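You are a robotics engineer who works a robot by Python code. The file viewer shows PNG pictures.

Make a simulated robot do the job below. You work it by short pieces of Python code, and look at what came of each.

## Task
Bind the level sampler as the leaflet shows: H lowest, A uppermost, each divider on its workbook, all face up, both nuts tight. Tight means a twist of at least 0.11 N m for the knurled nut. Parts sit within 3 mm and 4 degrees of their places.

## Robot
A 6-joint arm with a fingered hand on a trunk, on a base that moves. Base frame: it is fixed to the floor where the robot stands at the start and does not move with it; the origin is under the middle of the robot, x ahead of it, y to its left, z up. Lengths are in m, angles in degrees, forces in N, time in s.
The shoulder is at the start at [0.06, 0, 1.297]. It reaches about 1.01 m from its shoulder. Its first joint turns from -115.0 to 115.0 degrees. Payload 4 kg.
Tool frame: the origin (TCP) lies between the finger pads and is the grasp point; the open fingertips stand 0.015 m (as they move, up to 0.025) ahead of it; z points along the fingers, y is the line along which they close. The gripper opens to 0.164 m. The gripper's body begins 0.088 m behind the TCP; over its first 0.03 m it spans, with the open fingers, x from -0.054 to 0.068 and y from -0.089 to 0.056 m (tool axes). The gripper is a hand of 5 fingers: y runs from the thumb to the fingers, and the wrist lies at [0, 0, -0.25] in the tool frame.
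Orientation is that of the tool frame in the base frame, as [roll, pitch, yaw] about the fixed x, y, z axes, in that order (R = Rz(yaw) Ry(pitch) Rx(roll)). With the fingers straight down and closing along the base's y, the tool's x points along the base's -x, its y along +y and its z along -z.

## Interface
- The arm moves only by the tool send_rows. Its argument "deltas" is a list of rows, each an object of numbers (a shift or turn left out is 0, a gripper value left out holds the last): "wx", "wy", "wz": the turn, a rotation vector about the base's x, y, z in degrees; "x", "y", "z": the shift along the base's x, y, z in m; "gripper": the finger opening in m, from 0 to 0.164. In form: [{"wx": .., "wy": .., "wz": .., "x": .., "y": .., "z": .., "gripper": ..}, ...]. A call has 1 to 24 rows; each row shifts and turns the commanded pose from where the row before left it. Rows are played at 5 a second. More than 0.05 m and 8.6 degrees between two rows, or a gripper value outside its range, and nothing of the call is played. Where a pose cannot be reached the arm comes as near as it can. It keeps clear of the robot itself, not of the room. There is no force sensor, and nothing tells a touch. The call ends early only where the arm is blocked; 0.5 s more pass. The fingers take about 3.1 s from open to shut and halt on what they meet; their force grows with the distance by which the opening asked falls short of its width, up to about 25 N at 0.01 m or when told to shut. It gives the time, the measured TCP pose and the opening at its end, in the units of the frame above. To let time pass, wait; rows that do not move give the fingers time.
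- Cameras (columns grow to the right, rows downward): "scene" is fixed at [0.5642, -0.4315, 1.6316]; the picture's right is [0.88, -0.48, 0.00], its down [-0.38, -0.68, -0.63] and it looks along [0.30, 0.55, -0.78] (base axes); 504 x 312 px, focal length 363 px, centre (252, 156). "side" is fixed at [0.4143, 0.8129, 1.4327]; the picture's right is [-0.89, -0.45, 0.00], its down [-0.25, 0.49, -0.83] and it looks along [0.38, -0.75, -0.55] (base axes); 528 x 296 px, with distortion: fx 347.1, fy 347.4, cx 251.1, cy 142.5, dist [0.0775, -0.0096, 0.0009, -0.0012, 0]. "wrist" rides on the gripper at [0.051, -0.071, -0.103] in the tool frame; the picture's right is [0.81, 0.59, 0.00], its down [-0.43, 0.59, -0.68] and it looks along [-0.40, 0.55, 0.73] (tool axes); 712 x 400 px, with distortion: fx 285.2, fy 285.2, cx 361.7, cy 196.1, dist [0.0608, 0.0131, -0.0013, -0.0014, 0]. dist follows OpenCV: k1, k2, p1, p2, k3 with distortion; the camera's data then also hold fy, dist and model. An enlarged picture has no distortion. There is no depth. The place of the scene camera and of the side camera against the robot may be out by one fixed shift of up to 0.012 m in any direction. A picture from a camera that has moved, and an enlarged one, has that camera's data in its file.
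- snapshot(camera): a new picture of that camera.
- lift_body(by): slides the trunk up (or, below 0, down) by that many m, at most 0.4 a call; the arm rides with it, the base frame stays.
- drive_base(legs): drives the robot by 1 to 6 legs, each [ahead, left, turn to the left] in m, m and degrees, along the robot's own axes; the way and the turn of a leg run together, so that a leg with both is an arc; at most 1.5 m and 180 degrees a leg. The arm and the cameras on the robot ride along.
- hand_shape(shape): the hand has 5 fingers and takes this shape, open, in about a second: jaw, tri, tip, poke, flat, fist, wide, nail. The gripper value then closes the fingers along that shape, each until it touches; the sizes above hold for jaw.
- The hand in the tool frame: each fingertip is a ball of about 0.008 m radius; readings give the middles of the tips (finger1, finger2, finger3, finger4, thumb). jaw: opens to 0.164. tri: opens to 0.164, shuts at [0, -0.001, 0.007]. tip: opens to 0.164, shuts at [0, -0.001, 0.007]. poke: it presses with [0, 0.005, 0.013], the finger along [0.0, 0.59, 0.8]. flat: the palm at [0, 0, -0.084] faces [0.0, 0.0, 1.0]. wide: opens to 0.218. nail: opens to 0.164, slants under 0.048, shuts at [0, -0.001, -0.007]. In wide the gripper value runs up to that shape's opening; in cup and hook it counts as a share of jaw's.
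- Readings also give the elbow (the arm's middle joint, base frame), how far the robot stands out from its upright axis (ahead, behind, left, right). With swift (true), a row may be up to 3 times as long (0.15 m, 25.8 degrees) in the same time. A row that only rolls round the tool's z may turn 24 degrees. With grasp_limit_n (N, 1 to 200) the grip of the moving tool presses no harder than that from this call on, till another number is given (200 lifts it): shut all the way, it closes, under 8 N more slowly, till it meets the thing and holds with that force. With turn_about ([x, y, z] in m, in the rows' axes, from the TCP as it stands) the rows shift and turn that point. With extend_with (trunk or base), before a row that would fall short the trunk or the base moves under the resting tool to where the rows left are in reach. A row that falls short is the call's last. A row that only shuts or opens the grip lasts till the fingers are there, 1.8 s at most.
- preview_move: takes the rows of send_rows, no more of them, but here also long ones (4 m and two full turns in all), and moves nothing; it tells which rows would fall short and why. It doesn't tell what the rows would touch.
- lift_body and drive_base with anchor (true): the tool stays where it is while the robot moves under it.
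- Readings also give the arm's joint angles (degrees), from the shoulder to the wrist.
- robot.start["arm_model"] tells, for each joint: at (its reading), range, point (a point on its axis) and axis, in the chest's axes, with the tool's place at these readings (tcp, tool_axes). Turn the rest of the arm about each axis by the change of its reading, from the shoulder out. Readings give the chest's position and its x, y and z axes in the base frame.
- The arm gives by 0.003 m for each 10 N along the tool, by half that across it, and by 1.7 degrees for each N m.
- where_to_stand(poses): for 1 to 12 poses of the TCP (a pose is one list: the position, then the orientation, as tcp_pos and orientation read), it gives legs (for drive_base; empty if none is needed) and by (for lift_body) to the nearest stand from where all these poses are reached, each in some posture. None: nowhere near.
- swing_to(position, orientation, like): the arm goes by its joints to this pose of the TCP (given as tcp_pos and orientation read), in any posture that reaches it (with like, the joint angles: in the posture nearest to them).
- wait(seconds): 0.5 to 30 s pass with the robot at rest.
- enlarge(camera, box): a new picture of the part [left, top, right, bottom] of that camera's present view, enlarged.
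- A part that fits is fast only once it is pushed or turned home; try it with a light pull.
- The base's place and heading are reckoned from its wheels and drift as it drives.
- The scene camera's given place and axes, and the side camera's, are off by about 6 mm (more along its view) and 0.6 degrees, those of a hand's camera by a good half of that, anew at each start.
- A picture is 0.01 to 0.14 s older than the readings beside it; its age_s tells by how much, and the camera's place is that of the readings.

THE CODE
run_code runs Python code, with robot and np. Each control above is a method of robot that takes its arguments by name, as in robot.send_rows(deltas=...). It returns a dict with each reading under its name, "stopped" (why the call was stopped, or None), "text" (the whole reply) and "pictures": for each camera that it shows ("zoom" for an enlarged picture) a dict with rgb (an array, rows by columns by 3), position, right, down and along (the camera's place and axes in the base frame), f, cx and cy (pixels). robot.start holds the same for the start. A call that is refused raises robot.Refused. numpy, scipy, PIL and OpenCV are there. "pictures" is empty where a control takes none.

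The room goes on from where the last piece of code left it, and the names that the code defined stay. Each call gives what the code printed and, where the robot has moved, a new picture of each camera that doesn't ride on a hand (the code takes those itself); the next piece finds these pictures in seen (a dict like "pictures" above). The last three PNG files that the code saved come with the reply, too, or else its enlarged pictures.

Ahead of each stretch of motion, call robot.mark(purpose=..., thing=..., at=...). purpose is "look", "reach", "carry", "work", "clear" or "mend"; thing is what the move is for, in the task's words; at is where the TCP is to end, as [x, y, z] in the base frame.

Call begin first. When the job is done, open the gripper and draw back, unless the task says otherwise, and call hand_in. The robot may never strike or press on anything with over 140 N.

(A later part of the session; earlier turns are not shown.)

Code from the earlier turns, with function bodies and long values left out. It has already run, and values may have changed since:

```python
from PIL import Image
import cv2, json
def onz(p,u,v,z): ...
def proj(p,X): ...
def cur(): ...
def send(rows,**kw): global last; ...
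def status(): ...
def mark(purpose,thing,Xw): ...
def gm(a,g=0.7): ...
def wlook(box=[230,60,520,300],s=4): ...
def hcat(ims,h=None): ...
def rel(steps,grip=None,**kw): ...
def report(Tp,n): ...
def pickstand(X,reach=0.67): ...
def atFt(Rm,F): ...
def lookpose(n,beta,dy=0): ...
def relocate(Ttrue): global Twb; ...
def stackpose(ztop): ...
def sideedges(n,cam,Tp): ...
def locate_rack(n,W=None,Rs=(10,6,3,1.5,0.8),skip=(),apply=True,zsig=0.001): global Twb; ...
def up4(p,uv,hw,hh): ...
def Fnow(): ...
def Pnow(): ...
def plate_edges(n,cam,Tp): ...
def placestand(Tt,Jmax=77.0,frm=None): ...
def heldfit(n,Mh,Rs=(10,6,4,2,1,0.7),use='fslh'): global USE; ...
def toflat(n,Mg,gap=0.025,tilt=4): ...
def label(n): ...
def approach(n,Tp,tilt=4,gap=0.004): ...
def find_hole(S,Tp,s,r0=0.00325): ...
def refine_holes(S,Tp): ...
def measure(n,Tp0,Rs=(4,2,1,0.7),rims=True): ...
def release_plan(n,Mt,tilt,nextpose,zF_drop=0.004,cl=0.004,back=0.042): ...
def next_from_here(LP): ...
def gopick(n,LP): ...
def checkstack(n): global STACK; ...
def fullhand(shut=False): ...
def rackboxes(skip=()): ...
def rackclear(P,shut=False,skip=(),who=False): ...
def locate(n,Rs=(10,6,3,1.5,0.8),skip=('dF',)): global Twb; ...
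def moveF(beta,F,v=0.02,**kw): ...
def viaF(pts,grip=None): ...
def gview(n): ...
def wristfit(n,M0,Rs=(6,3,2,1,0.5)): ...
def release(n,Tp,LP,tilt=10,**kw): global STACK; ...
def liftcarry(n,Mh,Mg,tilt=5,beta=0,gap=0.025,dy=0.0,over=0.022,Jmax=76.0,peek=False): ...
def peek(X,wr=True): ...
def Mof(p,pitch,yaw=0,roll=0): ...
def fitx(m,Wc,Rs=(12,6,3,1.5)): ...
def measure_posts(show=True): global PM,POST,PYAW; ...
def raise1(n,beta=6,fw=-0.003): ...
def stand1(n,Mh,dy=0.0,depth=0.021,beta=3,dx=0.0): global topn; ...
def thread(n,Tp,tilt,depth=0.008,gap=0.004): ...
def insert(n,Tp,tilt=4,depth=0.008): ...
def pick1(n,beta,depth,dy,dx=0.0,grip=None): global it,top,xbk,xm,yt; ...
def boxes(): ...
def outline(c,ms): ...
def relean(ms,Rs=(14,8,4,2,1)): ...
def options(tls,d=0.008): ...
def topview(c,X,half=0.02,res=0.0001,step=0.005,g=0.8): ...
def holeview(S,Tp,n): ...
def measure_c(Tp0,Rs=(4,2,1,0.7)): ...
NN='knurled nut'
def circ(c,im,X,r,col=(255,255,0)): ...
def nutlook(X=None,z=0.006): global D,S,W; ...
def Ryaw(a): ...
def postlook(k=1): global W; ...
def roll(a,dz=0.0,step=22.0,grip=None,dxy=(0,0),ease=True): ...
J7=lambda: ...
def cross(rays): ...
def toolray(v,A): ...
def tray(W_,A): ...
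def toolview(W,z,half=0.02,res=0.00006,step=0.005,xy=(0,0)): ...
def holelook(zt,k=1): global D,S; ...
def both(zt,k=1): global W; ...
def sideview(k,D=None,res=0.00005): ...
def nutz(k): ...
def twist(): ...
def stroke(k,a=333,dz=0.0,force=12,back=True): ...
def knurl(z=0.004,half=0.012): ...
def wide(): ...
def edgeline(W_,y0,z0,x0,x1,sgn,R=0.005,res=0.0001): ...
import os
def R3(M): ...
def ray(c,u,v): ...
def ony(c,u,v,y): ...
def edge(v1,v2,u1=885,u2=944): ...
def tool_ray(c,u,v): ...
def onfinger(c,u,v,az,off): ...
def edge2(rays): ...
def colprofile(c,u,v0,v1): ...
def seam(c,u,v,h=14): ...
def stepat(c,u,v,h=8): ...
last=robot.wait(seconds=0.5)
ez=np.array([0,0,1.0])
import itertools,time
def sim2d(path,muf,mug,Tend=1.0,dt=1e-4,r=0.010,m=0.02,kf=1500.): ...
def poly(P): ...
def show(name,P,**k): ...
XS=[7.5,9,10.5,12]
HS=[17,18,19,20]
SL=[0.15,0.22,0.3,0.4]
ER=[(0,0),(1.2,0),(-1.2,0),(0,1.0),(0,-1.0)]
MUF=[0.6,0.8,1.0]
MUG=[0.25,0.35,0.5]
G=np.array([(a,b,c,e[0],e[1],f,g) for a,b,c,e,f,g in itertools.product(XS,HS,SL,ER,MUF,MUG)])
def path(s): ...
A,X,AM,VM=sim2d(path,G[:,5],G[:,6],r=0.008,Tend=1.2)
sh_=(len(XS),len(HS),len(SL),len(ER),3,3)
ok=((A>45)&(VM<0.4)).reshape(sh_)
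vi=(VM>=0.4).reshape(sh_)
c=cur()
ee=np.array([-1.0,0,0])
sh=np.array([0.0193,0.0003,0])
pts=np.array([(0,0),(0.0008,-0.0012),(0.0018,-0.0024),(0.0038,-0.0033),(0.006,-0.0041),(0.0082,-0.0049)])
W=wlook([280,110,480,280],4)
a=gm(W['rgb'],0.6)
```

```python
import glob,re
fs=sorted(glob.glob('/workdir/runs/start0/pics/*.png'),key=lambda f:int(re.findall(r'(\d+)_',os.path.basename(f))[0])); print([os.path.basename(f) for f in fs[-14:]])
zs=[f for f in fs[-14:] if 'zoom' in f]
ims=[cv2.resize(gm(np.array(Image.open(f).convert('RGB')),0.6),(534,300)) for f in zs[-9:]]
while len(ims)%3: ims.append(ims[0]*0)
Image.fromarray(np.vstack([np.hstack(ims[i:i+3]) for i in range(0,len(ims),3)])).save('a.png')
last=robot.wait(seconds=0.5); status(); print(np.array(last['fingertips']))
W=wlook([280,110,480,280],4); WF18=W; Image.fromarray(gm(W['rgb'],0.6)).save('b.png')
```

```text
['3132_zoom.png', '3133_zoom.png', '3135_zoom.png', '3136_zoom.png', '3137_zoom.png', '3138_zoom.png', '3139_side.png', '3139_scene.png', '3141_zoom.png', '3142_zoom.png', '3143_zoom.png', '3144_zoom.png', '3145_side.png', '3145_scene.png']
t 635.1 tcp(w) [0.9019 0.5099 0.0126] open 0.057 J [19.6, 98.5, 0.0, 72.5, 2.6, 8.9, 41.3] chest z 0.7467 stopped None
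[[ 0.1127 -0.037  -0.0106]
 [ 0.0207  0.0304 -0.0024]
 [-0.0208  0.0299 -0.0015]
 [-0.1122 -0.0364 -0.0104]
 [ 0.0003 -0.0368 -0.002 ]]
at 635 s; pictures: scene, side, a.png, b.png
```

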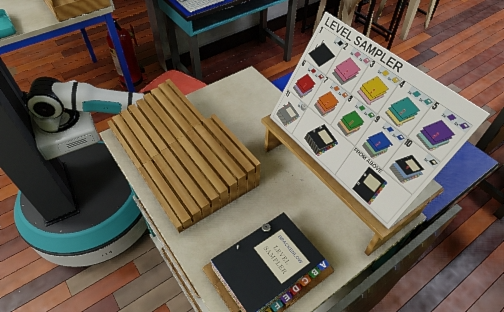

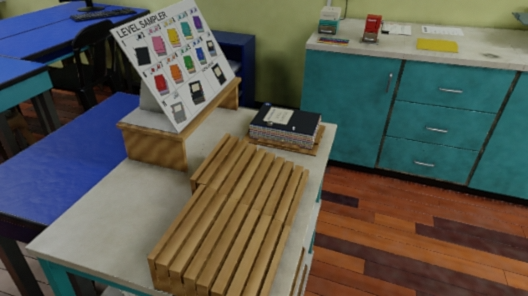

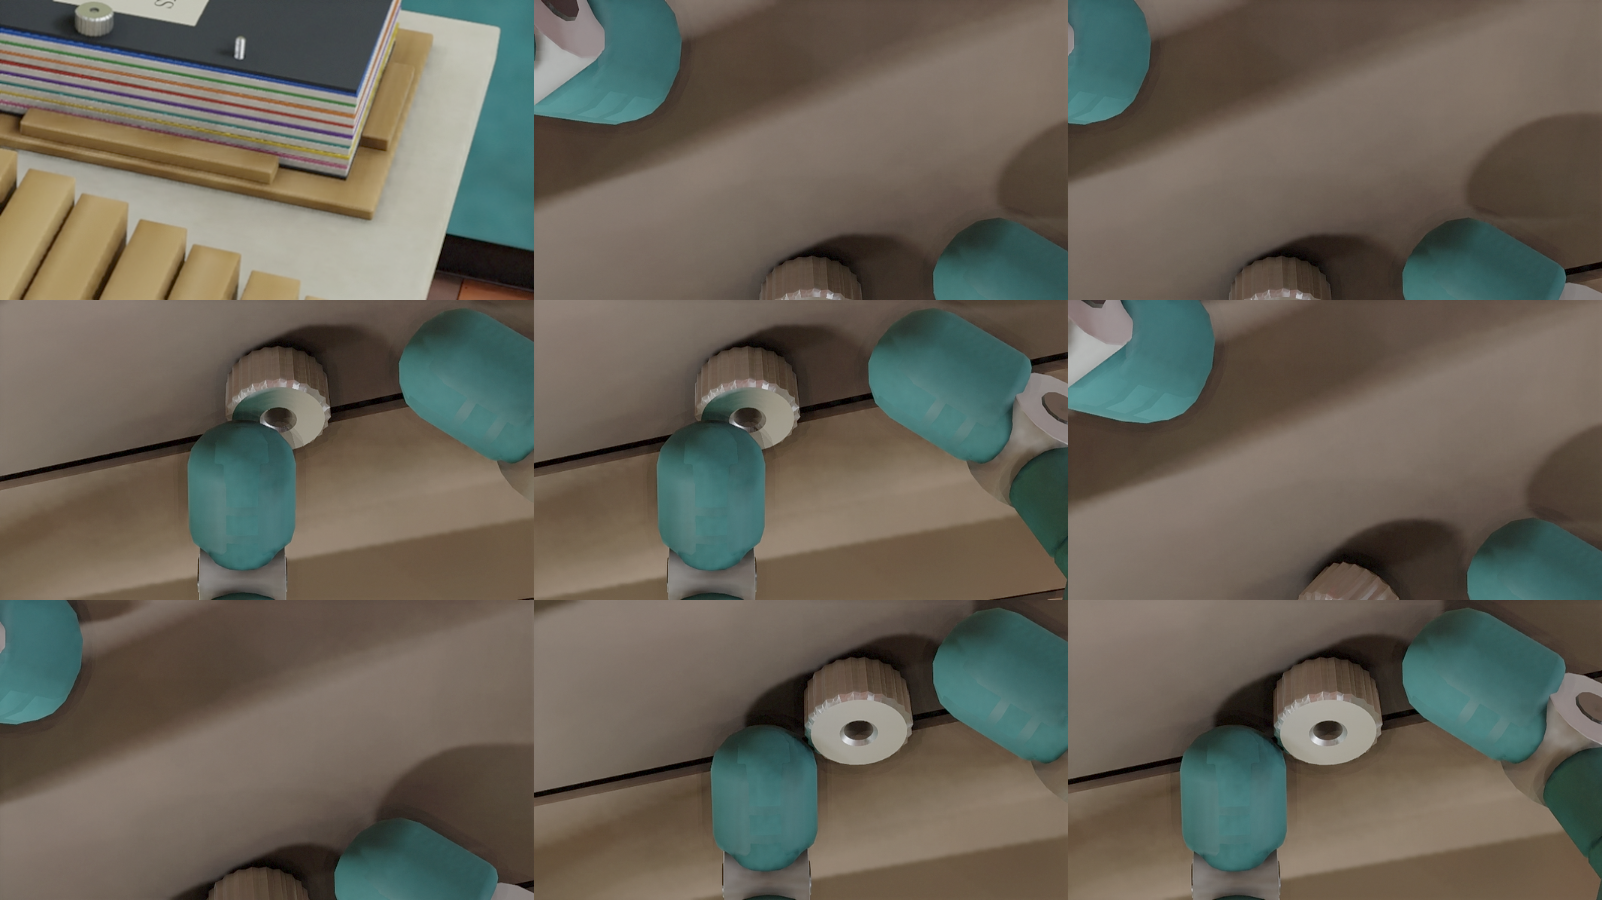

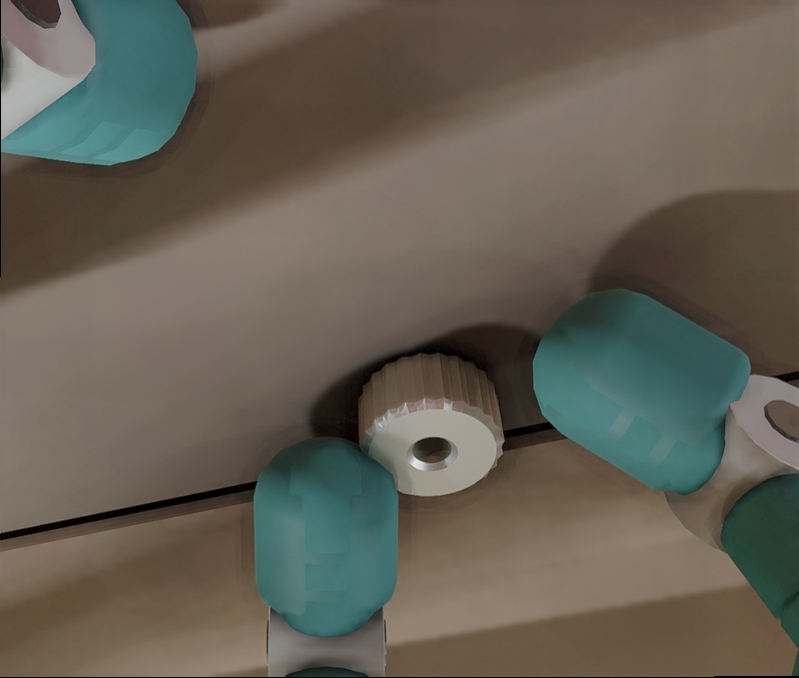

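```python
def sim2(path,muf,mug,mur,Tend=1.0,dt=1e-4,r=0.008,m=0.02,kf=3000.,kx=330.,kz=900.,mb=0.04,creep=0.001,ch=1.0,tail=0.25):
    n=len(muf); V=np.array([(-10+ch,-6),(10-ch,-6),(10,-6+ch),(10,6-ch),(10-ch,6),(-10+ch,6),(-10,6-ch),(-10,-6+ch)])*1e-3; I=m*(3*0.01**2+0.012**2)/12
    x=np.zeros(n); z=np.full(n,0.006); a=np.zeros(n); vx=np.zeros(n); vz=np.zeros(n); w=np.zeros(n); ug=np.zeros((8,n)); uf=np.zeros(n); kg=2e4; amax=np.zeros(n); vmax=np.zeros(n); k=np.arange(n)
    E=np.roll(V,-1,0)-V; L2=(E**2).sum(1); N=int(Tend/dt); b=path(0.0).copy(); bv=b*0; K=np.array([[kx],[kz]]); C=np.array([[10.],[20.]])
    for i in range(N+int(tail/dt)):
        if i%20==0: b0=path(min(1.0,(i+10)/N))
        c,s=np.cos(a),np.sin(a)
        rx=V[:,:1]*c-V[:,1:]*s; rz=V[:,:1]*s+V[:,1:]*c; pen=-(z+rz); px=vx-w*rz; pz=vz+w*rx
        Fn=np.maximum(0,(kg*pen-8*pz))*(pen>0); ug=np.clip(ug-kg*px*dt,-mug*Fn,mug*Fn); Ft=np.clip(ug-5*px,-mug*Fn,mug*Fn)
        Fx=Ft.sum(0); Fz=Fn.sum(0)-m*9.81; Tq=(rx*Fn-rz*Ft).sum(0)
        lx=(b[0]-x)*c+(b[1]-z)*s; lz=-(b[0]-x)*s+(b[1]-z)*c
        t=np.clip(((lx-V[:,:1])*E[:,:1]+(lz-V[:,1:])*E[:,1:])/L2[:,None],0,1); qx=V[:,:1]+t*E[:,:1]; qz=V[:,1:]+t*E[:,1:]; d2=(qx-lx)**2+(qz-lz)**2; j=d2.argmin(0)
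        qx,qz,d=qx[j,k],qz[j,k],np.sqrt(d2[j,k])+1e-9; nx=((qx-lx)*c-(qz-lz)*s)/d; nz=((qx-lx)*s+(qz-lz)*c)/d; ax=qx*c-qz*s; az=qx*s+qz*c
        ex=vx-w*az-bv[0]; ez_=vz+w*ax-bv[1]; vn=ex*nx+ez_*nz; vt=-ex*nz+ez_*nx
        fn=np.maximum(0,kf*(r-d)-4*vn)*(d<r); uf=np.clip(uf-3000*(vt+creep*uf)*dt,-muf*fn,muf*fn); ft=np.clip(uf-3*vt,-muf*fn,muf*fn)
        fx=fn*nx-ft*nz; fz=fn*nz+ft*nx; Fx+=fx; Fz+=fz; Tq+=ax*fz-az*fx-np.clip(w*0.003,-mur*fn,mur*fn)
        bv+=(K*(b0-b)-C*bv-np.array([fx,fz]))/mb*dt; b+=bv*dt
        vx+=Fx/m*dt; vz+=Fz/m*dt; w+=Tq/I*dt; x+=vx*dt; z+=vz*dt; a+=w*dt; amax=np.maximum(amax,-a); vmax=np.maximum(vmax,np.abs(vx))
    return np.degrees(-a),x,np.degrees(amax),vmax
MUF=[0.6,0.9,1.3]; MUG=[0.3,0.5,0.9]; MUR=[0,0.002]; G=np.array(list(itertools.product(MUR,MUF,MUG))); n=len(G)
def show(name,P,**k):
    A,X,AM,VM=sim2(poly(P),G[:,1],G[:,2],G[:,0],**k); print(name)
    for q in range(len(MUF)): print('  muf',MUF[q],' || '.join(' '.join('a%4.0f/%3.0f x%5.1f'%(A[9*u+3*q+i],AM[9*u+3*q+i],X[9*u+3*q+i]*1000) for i in range(3)) for u in (0,1)))
show('try1',[(-18.3,8.3),(-16.8,8.8),(-12.1,13.5),(-8.3,17.3),(-4.3,20.5),(2.7,23.3)],Tend=1.5)
show('try2',[(7.5,22),(7.5,19.4),(15,18.8),(23,17.8),(30.5,17.8)],Tend=1.5)
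show('try3',[(11,22),(11,16),(33,9.6),(37,9.4)],Tend=1.5)
show('try4',[(8,20),(9.8,17.2),(16.2,14.6)],Tend=0.8,tail=0.6)
```

```text
try1
  muf 0.6 a  -0/  0 x  6.5 a  -0/  0 x  6.3 a  71/ 71 x 14.0 || a  -0/  0 x  6.5 a  -0/  0 x  6.3 a  69/ 69 x 14.1
  muf 0.9 a  -0/  0 x  6.5 a  60/ 60 x 14.8 a  71/ 71 x 14.0 || a  -0/  0 x  6.5 a   0/  0 x  6.4 a  69/ 69 x 14.1
  muf 1.3 a  -0/  0 x  6.6 a  63/ 63 x 15.3 a  71/ 71 x 14.0 || a   0/  0 x  6.6 a  61/ 61 x 15.8 a  69/ 69 x 14.1
try2
  muf 0.6 a  -0/ 39 x  0.2 a  -0/ 38 x -0.7 a  -0/ 38 x -0.2 || a   0/ 33 x  6.5 a   0/ 19 x -0.1 a   0/ 19 x -0.1
  muf 0.9 a   0/ 51 x -0.9 a   0/ 48 x -0.8 a  -0/ 48 x -0.2 || a  -0/ 46 x  4.4 a  -0/ 45 x -0.7 a  -0/ 45 x -0.2
  muf 1.3 a  90/ 90 x 16.3 a  90/ 90 x 15.4 a  90/ 90 x 15.4 || a  72/ 72 x 18.0 a  90/ 90 x 15.4 a  90/ 90 x 15.4
try3
  muf 0.6 a  -0/ 61 x -9.3 a  90/ 90 x 12.9 a  90/ 90 x 15.4 || a   0/ 56 x -4.0 a  90/ 90 x 15.4 a  90/ 90 x 15.4
  muf 0.9 a  90/ 90 x  7.7 a  90/ 90 x 12.2 a  90/ 90 x 15.4 || a  90/ 90 x 11.2 a  90/ 90 x 14.7 a  90/ 90 x 15.4
  muf 1.3 a  90/ 90 x  7.7 a  90/ 90 x 12.2 a  90/ 90 x 15.4 || a  90/ 90 x 11.2 a  90/ 90 x 14.7 a  90/ 90 x 15.4
try4
  muf 0.6 a  44/ 45 x  6.5 a  43/ 45 x  6.5 a  43/ 45 x  6.5 || a  44/ 44 x  6.4 a  43/ 44 x  6.5 a  43/ 44 x  6.5
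  muf 0.9 a  44/ 45 x  6.5 a  43/ 45 x  6.5 a  43/ 45 x  6.5 || a  44/ 44 x  6.4 a  43/ 44 x  6.5 a  43/ 44 x  6.5
  muf 1.3 a  44/ 45 x  6.5 a  43/ 45 x  6.5 a  43/ 45 x  6.5 || a  44/ 44 x  6.4 a  43/ 44 x  6.5 a  43/ 44 x  6.5
at 635 s; pictures: none, as the robot has not moved
```

```python
XS=[6.5,8,9.5]; IN=[0.5,1.2,2.0]; EX=[-1.5,-0.5,0.5,1.5]; ER=[(0,0),(1.0,0),(-1.0,0),(0,0.8),(0,-0.8)]; MUF=[0.6,0.9,1.3]; MUG=[0.3,0.5,0.9]
G=np.array([(a,b,c,e[0],e[1],f,g) for a,b,c,e,f,g in itertools.product(XS,IN,EX,ER,MUF,MUG)])
def path(s):
    al=np.radians(np.clip((s-0.15)/0.85,0,1)*62); dn=min(1,s/0.15); R=21*(1-dn)+dn*(20-G[:,1])-G[:,2]*(al/0.785)**2*(al<0.9)-G[:,2]*1.31*(al>=0.9)
    return np.array([G[:,0]+G[:,3]+R*np.sin(al)+max(0,al-0.9)*20,R*np.cos(al)+G[:,4]])*1e-3
A,X,AM,VM=sim2(path,G[:,5],G[:,6],G[:,5]*0+0.0005,Tend=1.2)
sh_=(len(XS),len(IN),len(EX),len(ER),3,3); ok=(A>58).reshape(sh_)
for i,s0 in enumerate(XS):
    for j,it in enumerate(IN):
        print('x',s0,'in',it,' | '.join('%3d %3d %3d'%tuple(ok[i,j,k].mean((0,2))*100) for k in range(len(EX))))
for c,uv in [(WF18,(432,452))]:
    p,d=tool_ray(c,*uv); zt=cur()[2,3]-0.0076; print((p+d*(zt-p[2])/d[2]).round(4),onz(c,*uv,0.0076).round(4))
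```

```text
x 6.5 in 0.5  60  66  66 |  80  66  60 |  80  60  60 |  80  53  66
x 6.5 in 1.2  93  93  80 | 100  80  80 | 100  80  66 | 100  73  66
x 6.5 in 2.0  93  93  93 | 100  86  80 | 100  73  73 | 100  73  73
x 8 in 0.5  33  80  80 |  53  80  73 |  80  73  73 |  80  73  73
x 8 in 1.2  46 100 100 |  86 100 100 | 100 100 100 | 100  93  93
x 8 in 2.0  73 100 100 |  93 100 100 | 100 100  93 | 100  93  93
x 9.5 in 0.5   6  66  66 |  33  66  66 |  60  66  80 |  60  66  80
x 9.5 in 1.2  13 100 100 |  40 100 100 |  80 100 100 |  80 100 100
x 9.5 in 2.0  40 100 100 |  66 100 100 | 100 100 100 | 100 100 100
[-0.0063  0.0352  0.005 ] [0.9068 0.4761 0.0076]
at 635 s; pictures: none, as the robot has not moved
```

```python
c=cur(); ee=np.array([1.0,0,0]); sh=np.array([-0.0159,-0.0137,0])
mark('mend',NN,c[:3,3]+sh+0.022*ee-0.004*ez)
rel([0.005*ez,0.004*ez,0.0005*ez+0.25*sh,0.45*sh,0.3*sh,-0.0025*ez,-0.0018*ez]); status()
W=wlook([320,130,498,230],4); WF19=W; a=gm(W['rgb'],0.6)
pts=np.array([(0,0.0193+0.0010),(0.0016,0.0192),(0.0035,0.0188),(0.0052,0.0184),(0.007,0.0177)])
rel([d_*ee+z_*ez for d_,z_ in np.diff(pts,axis=0)]); status(); print(np.array(last['fingertips'])[1])
W=wlook([320,130,498,230],4); WF20=W
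Image.fromarray(np.hstack([a,gm(W['rgb'],0.6)])).save('b.png')
```

```text
t 636.8 tcp(w) [0.8846 0.4955 0.0149] open 0.0569 J [22.2, 97.4, 0.0, 75.0, 3.1, 7.5, 38.2] chest z 0.7468 stopped None
t 638.0 tcp(w) [0.8915 0.4952 0.0158] open 0.0566 J [21.8, 97.8, 0.0, 73.7, 2.4, 8.2, 39.4] chest z 0.7468 stopped None
[ 0.0185  0.0284 -0.0034]
at 638 s; pictures: scene, side, b.png
```

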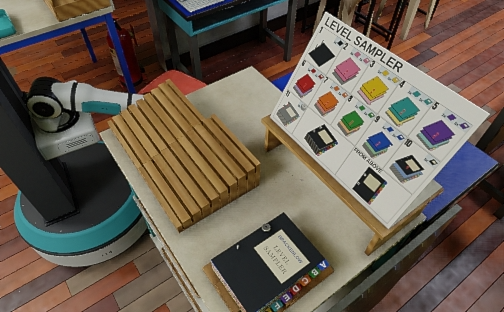

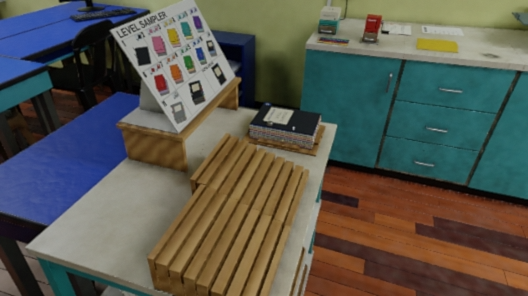

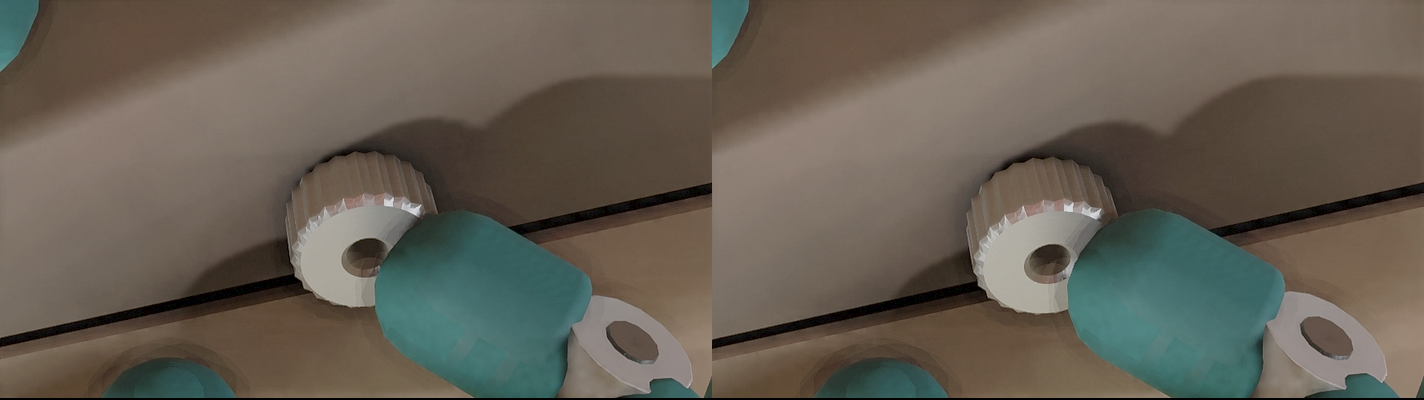

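```python
Image.fromarray(hcat([toolview(WF19,0.009,0.018,0.00005,0.002,xy=(0.012,0.028)),toolview(WF20,0.008,0.018,0.00005,0.002,xy=(0.012,0.028))],720)).save('a.png')
W=wlook([370,150,490,230],6); Image.fromarray(gm(W['rgb'],0.55)).save('b.png'); print(last['text'])
```

```text
time_s: 638.0
tcp_pos: [0.8526, 0.5686, 0.0158]
orientation: [180.0, -0.4, 23.7]
opening: 0.0566
shape: nail
fingertips: [[0.1127, -0.037, -0.0106], [0.0185, 0.0284, -0.0034], [-0.0208, 0.0299, -0.0015], [-0.1122, -0.0364, -0.0104], [-0.0001, -0.0372, -0.0027]]
joint angles: [21.8, 97.8, 0.0, 73.7, 2.4, 8.2, 39.4]
elbow: [0.7614, 0.6081, 0.6614]
joints allow a turn about the tool's z of: [130.0, -210.0]
trunk travel left (down, up): [-0.275, 0.715]
robot x, y, heading: [0.3904, 0.7542, -2.7]
stands out: [0.571, 0.313, 0.308, 0.312]
chest position: [0.3902, 0.7539, 0.7468]
chest axes: [[0.9989, -0.0479, -0.0014], [0.0479, 0.9989, -0.0001], [0.0014, 0.0001, 1.0]]
at 638 s; pictures: a.png, b.png
```

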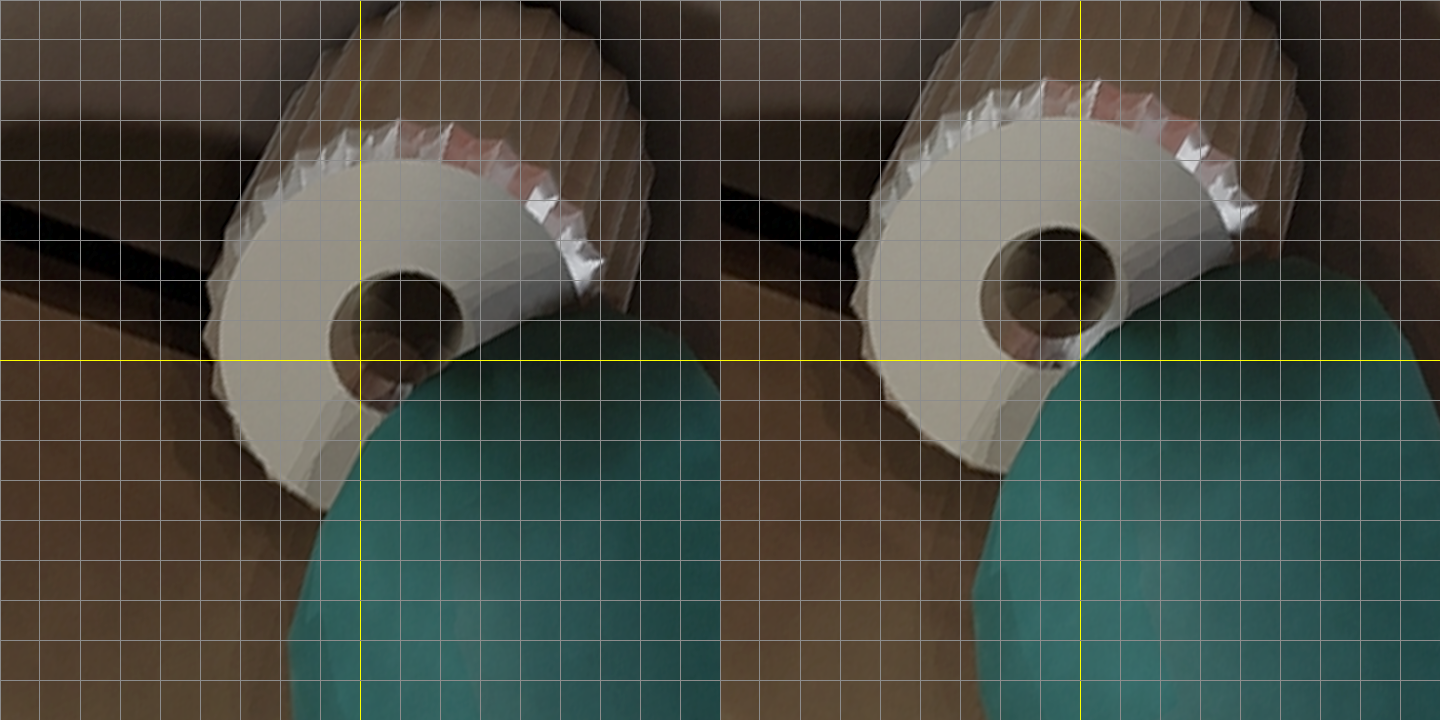

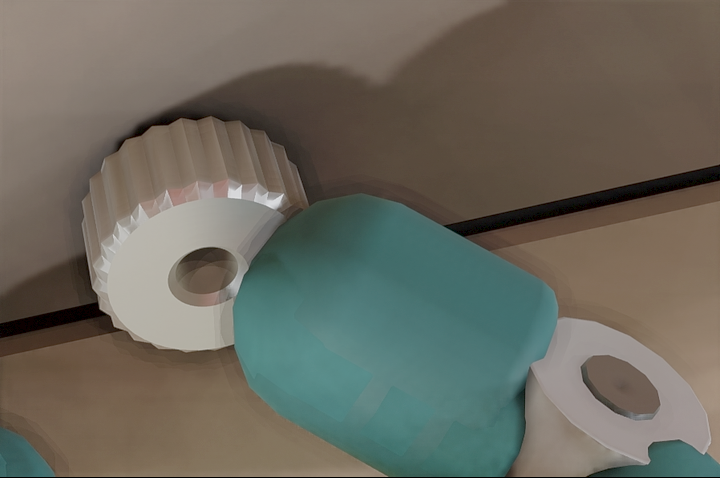

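```python
rel([0.002*ee+0.0005*ez,0.002*ee+0.0002*ez]); status(); print(np.array(last['fingertips'])[1])
W=wlook([320,130,498,230],4); WF21=W
Image.fromarray(np.hstack([gm(WF20['rgb'],0.6),gm(W['rgb'],0.6)])).save('b.png')
```

```text
t 638.9 tcp(w) [0.8958 0.4969 0.0146] open 0.0578 J [21.4, 98.2, 0.0, 72.8, 2.4, 8.9, 39.7] chest z 0.7466 stopped None
[0.0264 0.0327 0.0002]
at 639 s; pictures: scene, side, b.png
```

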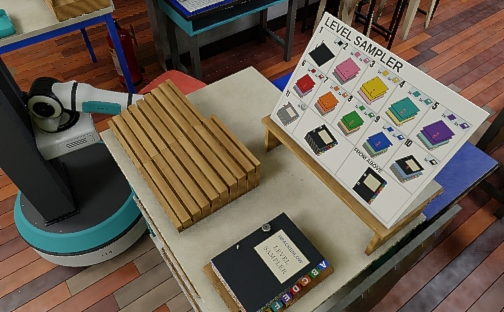

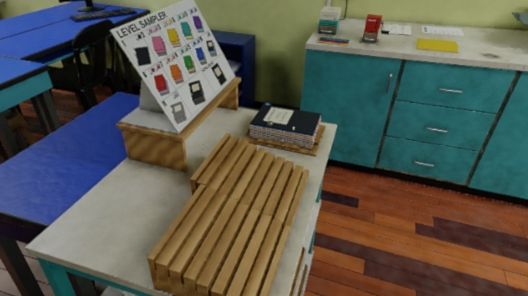

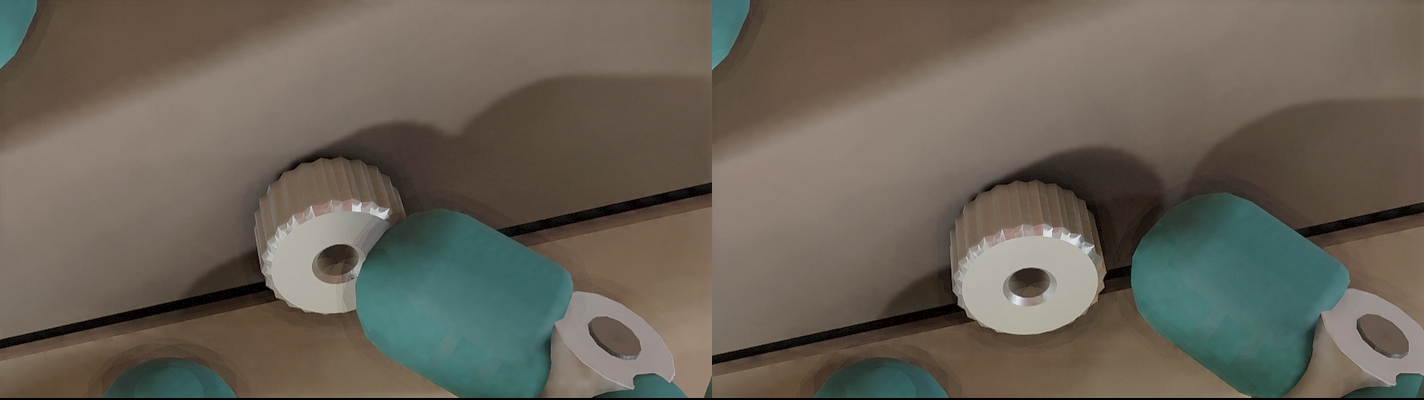

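```python
H0=[8.3,9.5,10.5,11.5]; SLd=[15,22,30,38,46]; MUF=[0.7,1.0,1.4]; MUG=[0.4,0.5,0.6,0.8,1.0]
G=np.array(list(itertools.product(H0,SLd,MUF,MUG)))
def path(s):
    u=s*36; return np.array([-18.6+u+0*G[:,0],np.minimum(G[:,0]+np.tan(np.radians(G[:,1]))*max(0,u-0.5),25)])*1e-3
A,X,AM,VM=sim2(path,G[:,2],G[:,3],G[:,2]*0+0.001,Tend=1.6)
R=A.reshape(len(H0),len(SLd),3,5)
for i,h in enumerate(H0):
    print('h0',h,' | '.join('%d: '%SLd[j]+' '.join(''.join('.' if abs(v)<45 else ('R' if v<135 else 'F') for v in R[i,j,q]) for q in range(3)) for j in range(len(SLd))))
last=robot.wait(seconds=0.5); status(); print(np.array(last['fingertips']))
W=wlook([320,130,498,230],4); WF22=W; Image.fromarray(hcat([gm(W['rgb'],0.6),toolview(W,0.007,0.018,0.00005,0.002,xy=(0.008,0.028))],720)).save('b.png')
```

```text
h0 8.3 15: ..... ..... ..... | 22: ..RRR .RRRR RRRRR | 30: ..RRR .RRRR RRRRR | 38: ..RRR .RRRR RRRRR | 46: ..RRR .RRRR RRRRR
h0 9.5 15: ....R ....R ....R | 22: ..RRR .RRRR RRRRR | 30: ..RRR .RRRR RRRRR | 38: ..RRR .RRRR RRRRR | 46: ..RRR .RRRR RRRRR
h0 10.5 15: ...RR ...RR ...RR | 22: ..RRR .RRRR RRRRR | 30: ..RRR .RRRR RRRRR | 38: ..RRR .RRRR RRRRR | 46: ..RRR .RRRR RRRRR
h0 11.5 15: ...RR ...RR ...RR | 22: ..RRR .RRRR .RRRR | 30: ..RRR .RRRR .RRRR | 38: ..RRR .RRRR .RRRR | 46: ..RRR .RRRR .RRRR
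t 639.4 tcp(w) [0.8957 0.4967 0.015 ] open 0.0578 J [21.4, 98.2, 0.0, 72.8, 2.6, 9.0, 39.5] chest z 0.7467 stopped None
[[ 0.1127 -0.037  -0.0106]
 [ 0.022   0.0303 -0.002 ]
 [-0.0208  0.0299 -0.0015]
 [-0.1122 -0.0364 -0.0104]
 [-0.0002 -0.0362 -0.0015]]
at 639 s; pictures: scene, side
```

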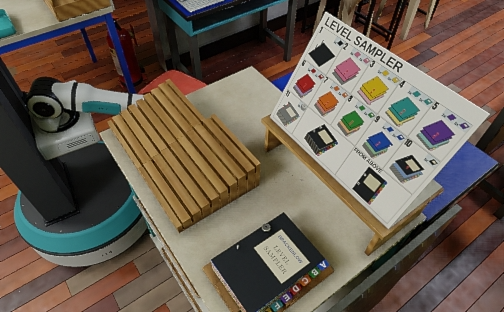

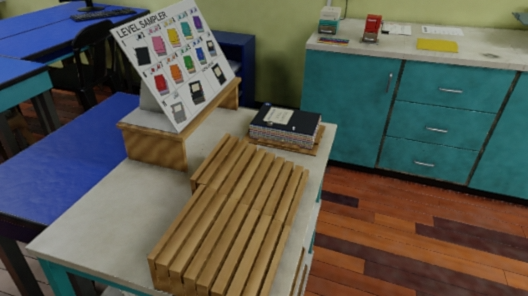

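```python
p,d=tool_ray(WF22,318,287); zt=0.0152-0.0076; nt=p+d*(zt-p[2])/d[2]; print(nt.round(4))
c=cur(); sh=c[:3,:3]@(nt-np.array([0,0.001,0])); sh[2]=0; print(sh)
mark('mend',NN,c[:3,3]+sh-0.003*ez)
rel([0.004*ez,0.002*ez+0.15*sh,0.25*sh,0.25*sh,0.22*sh,0.13*sh-0.002*ez,-0.004*ez,-0.003*ez],grip={1:0.029}); status(); print(np.array(last['fingertips']))
W=wlook([290,120,440,230],4.7); WF23=W; Image.fromarray(hcat([gm(W['rgb'],0.6),toolview(W,cur()[2,3]-0.0076,0.018,0.00005,0.002)],600)).save('b.png')
```

```text
[0.0064 0.0266 0.0076]
[ 0.0145 -0.0221  0.    ]
t 641.4 tcp(w) [0.9099 0.4723 0.0132] open 0.0293 J [23.1, 99.9, 0.0, 67.1, 1.8, 13.0, 38.6] chest z 0.7468 stopped None
[[ 0.1127 -0.037  -0.0106]
 [ 0.0133  0.0181 -0.008 ]
 [-0.0126  0.0175 -0.0082]
 [-0.1122 -0.0364 -0.0104]
 [ 0.0001 -0.0217 -0.0073]]
at 641 s; pictures: scene, side, b.png
```

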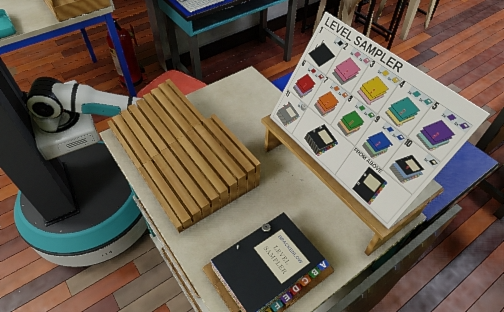

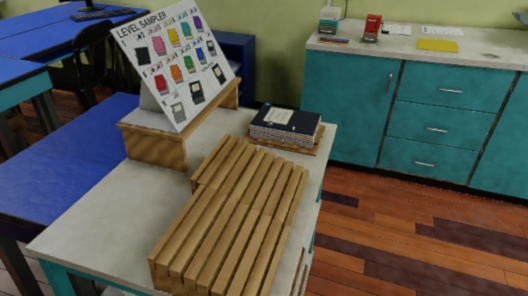

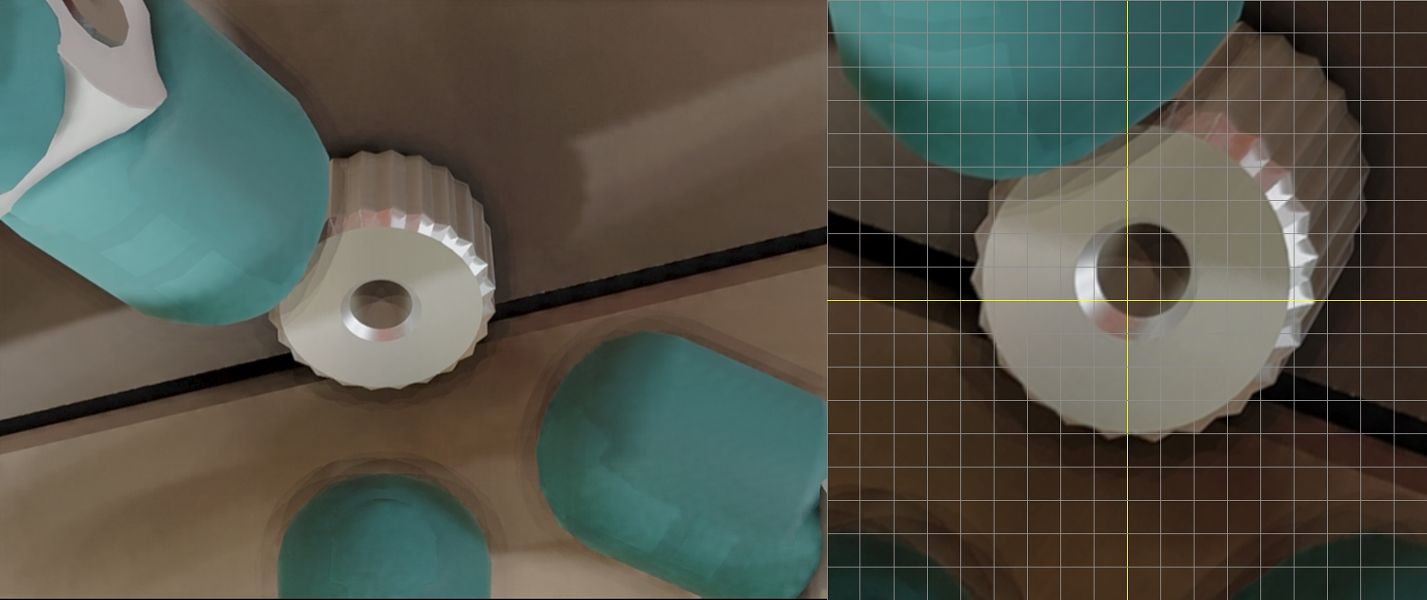

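```python
c=cur(); sh=c[:3,:3]@np.array([0.0012,-0.003,0]); sh[2]=0
rel([0.6*sh-0.003*ez,0.4*sh-0.004*ez,-0.003*ez,-0.0015*ez]); status(); print(np.array(last['fingertips']))
W=wlook([290,130,468,230],4); WF24=W; Image.fromarray(hcat([gm(W['rgb'],0.6),toolview(W,-0.007,0.018,0.00005,0.002)],600)).save('b.png')
```

```text
t 642.5 tcp(w) [ 0.9098  0.4768 -0.0004] open 0.0293 J [22.7, 102.0, 0.0, 64.7, 1.8, 13.3, 39.0] chest z 0.7468 stopped None
[[ 0.1127 -0.037  -0.0106]
 [ 0.0133  0.0181 -0.008 ]
 [-0.0126  0.0175 -0.0082]
 [-0.1122 -0.0364 -0.0104]
 [ 0.0001 -0.0217 -0.0073]]
at 643 s; pictures: scene, side, b.png
```

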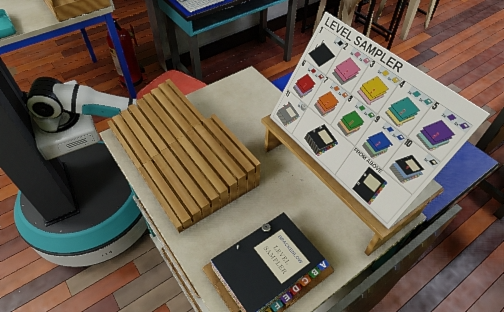

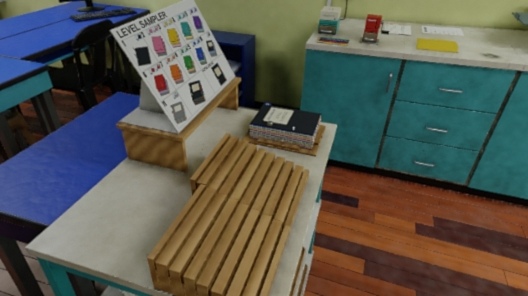

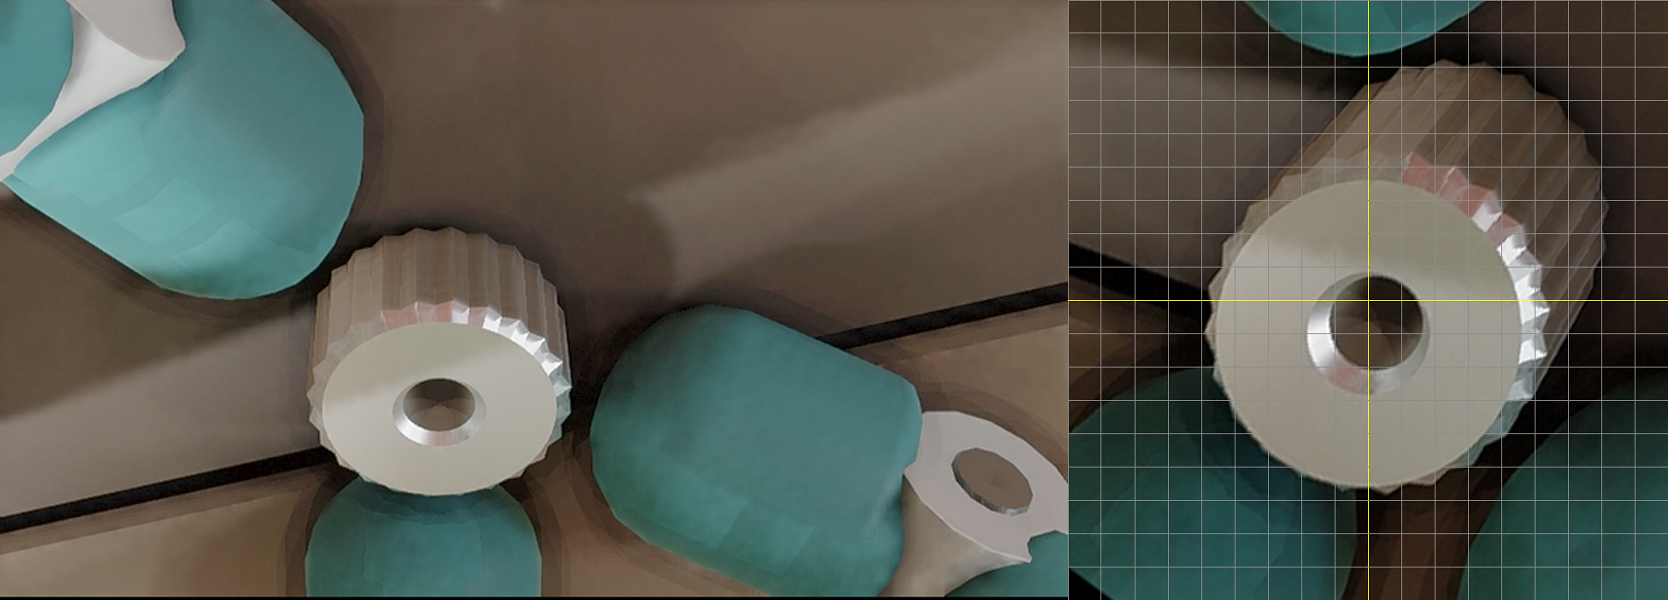

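```python
c=cur(); ep=-c[:3,1].copy(); ep[2]=0; ep/=np.linalg.norm(ep); print(ep)
mark('mend',NN,c[:3,3]+0.028*ep+0.016*ez)
rel([0.002*ep-0.0005*ez,0.002*ep+0.0002*ez]+[0.002*ep+0.0013*ez]*6); status(); print(np.array(last['fingertips'])[1:3])
W=wlook([290,130,468,230],4); WF25=W; Image.fromarray(gm(W['rgb'],0.6)).save('b.png')
```

```text
[-0.3283  0.9446  0.    ]
t 644.4 tcp(w) [0.9067 0.4904 0.0075] open 0.0292 J [21.4, 99.9, 0.0, 68.9, 2.1, 11.0, 40.1] chest z 0.7468 stopped None
[[ 0.0133  0.0181 -0.008 ]
 [-0.0126  0.0175 -0.0082]]
at 644 s; pictures: scene, side, b.png
```

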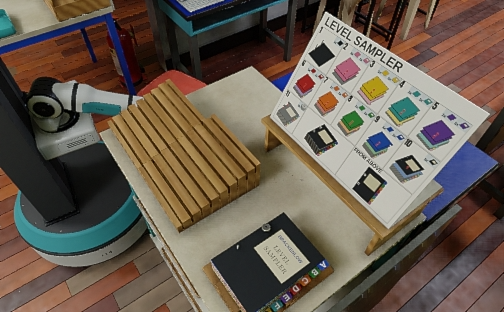

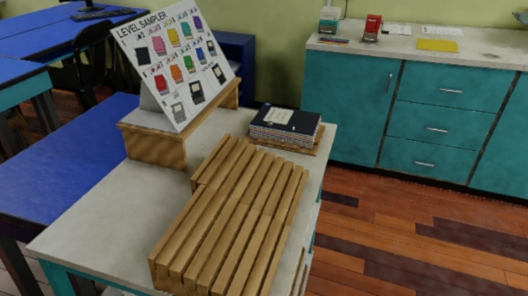

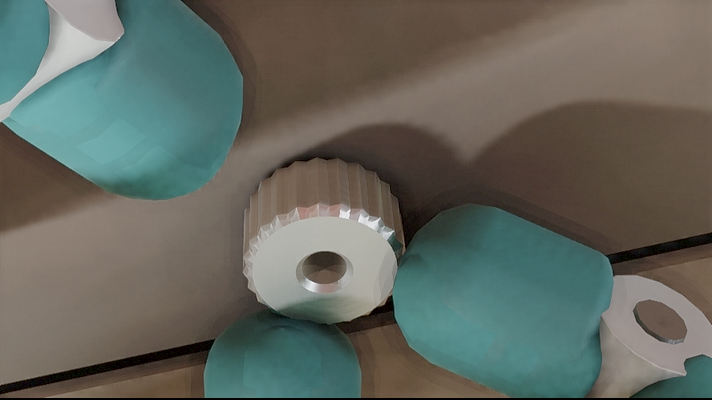

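```python
p,d=tool_ray(WF25,324,272); zt=-0.001; nt=p+d*(zt-p[2])/d[2]; print(nt.round(4))
c=cur(); sh=c[:3,:3]@(nt-np.array([0.0003,-0.0005,0])); sh[2]=0; print(sh)
mark('mend',NN,c[:3,3]+sh-0.009*ez)
rel([0.6*sh-0.001*ez,0.4*sh-0.003*ez,-0.003*ez,-0.002*ez]); status(); print(np.array(last['fingertips']))
W=wlook([290,130,468,230],4); WF26=W; Image.fromarray(hcat([gm(W['rgb'],0.6),toolview(W,-0.009,0.018,0.00005,0.002)],600)).save('b.png')
```

```text
[ 0.0002  0.0086 -0.001 ]
[ 0.0028 -0.0086  0.    ]
t 645.4 tcp(w) [ 0.908   0.4827 -0.0002] open 0.0293 J [22.1, 101.8, 0.0, 65.6, 1.9, 12.6, 39.6] chest z 0.7468 stopped None
[[ 0.1127 -0.037  -0.0106]
 [ 0.013   0.0181 -0.0077]
 [-0.0126  0.0175 -0.0082]
 [-0.1122 -0.0364 -0.0104]
 [ 0.0001 -0.0217 -0.0073]]
at 645 s; pictures: scene, side, b.png
```

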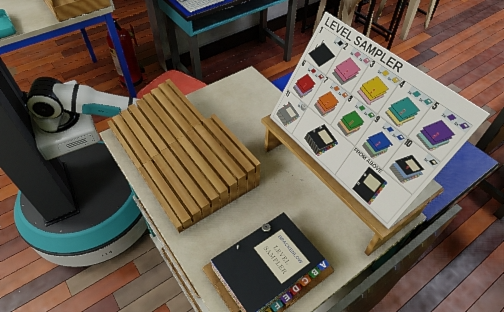

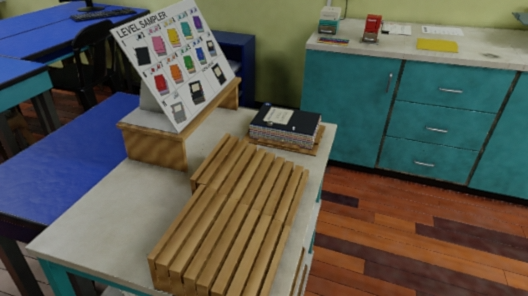

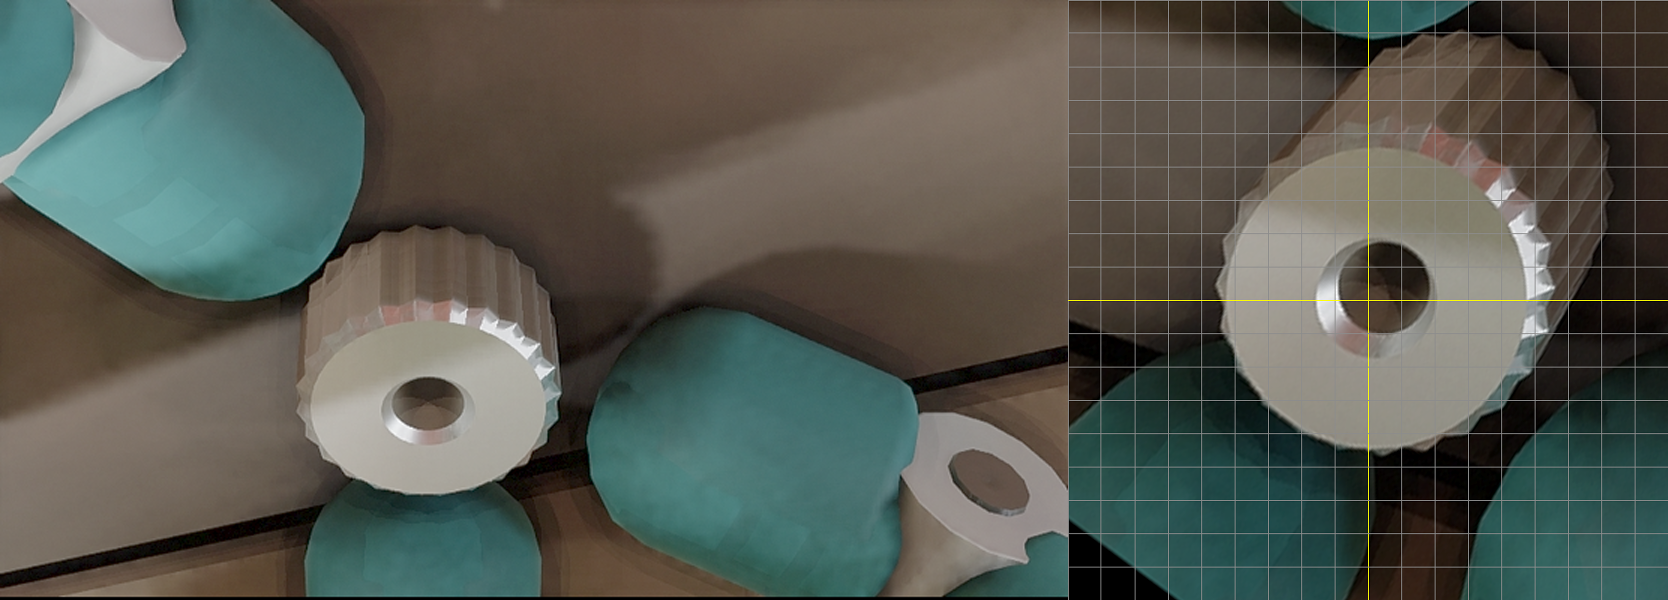

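```python
send([dict(gripper=0.0)],grasp_limit_n=5); status(); print(np.array(last['fingertips']))
W0=wlook([290,130,468,230],4)
mark('mend',NN,cur()[:3,3]+[0,0,0.024])
rel([0.004*ez,0.006*ez,0.008*ez,0.006*ez]); status(); print(np.array(last['fingertips']))
W1=wlook([290,130,468,230],4)
last=robot.wait(seconds=2); W2=wlook([290,130,468,230],4); status()
Image.fromarray(np.hstack([toolview(w,-0.009,0.016,0.00005,0.002) for w in (W0,W1,W2)])).save('b.png')
```

```text
t 646.1 tcp(w) [ 0.9095  0.4824 -0.0009] open 0.0163 J [22.1, 101.8, 0.0, 65.6, 1.8, 12.6, 39.6] chest z 0.7468 stopped None
[[ 0.1127 -0.037  -0.0106]
 [ 0.0088  0.0137 -0.0072]
 [-0.0102  0.0135 -0.0071]
 [-0.1122 -0.0364 -0.0104]
 [-0.0005 -0.0161 -0.0063]]
t 647.4 tcp(w) [0.9092 0.4835 0.0239] open 0.0155 J [22.1, 97.4, 0.0, 71.3, 2.1, 11.3, 39.4] chest z 0.7467 stopped None
[[ 0.0954 -0.0299  0.0017]
 [ 0.0091  0.013  -0.0084]
 [-0.0091  0.0135 -0.0075]
 [-0.0949 -0.031   0.0017]
 [-0.0005 -0.0147 -0.008 ]]
t 649.4 tcp(w) [0.9095 0.4833 0.0239] open 0.0154 J [22.1, 97.4, 0.0, 71.2, 2.1, 11.3, 39.4] chest z 0.7468 stopped None
at 649 s; pictures: scene, side, b.png
```

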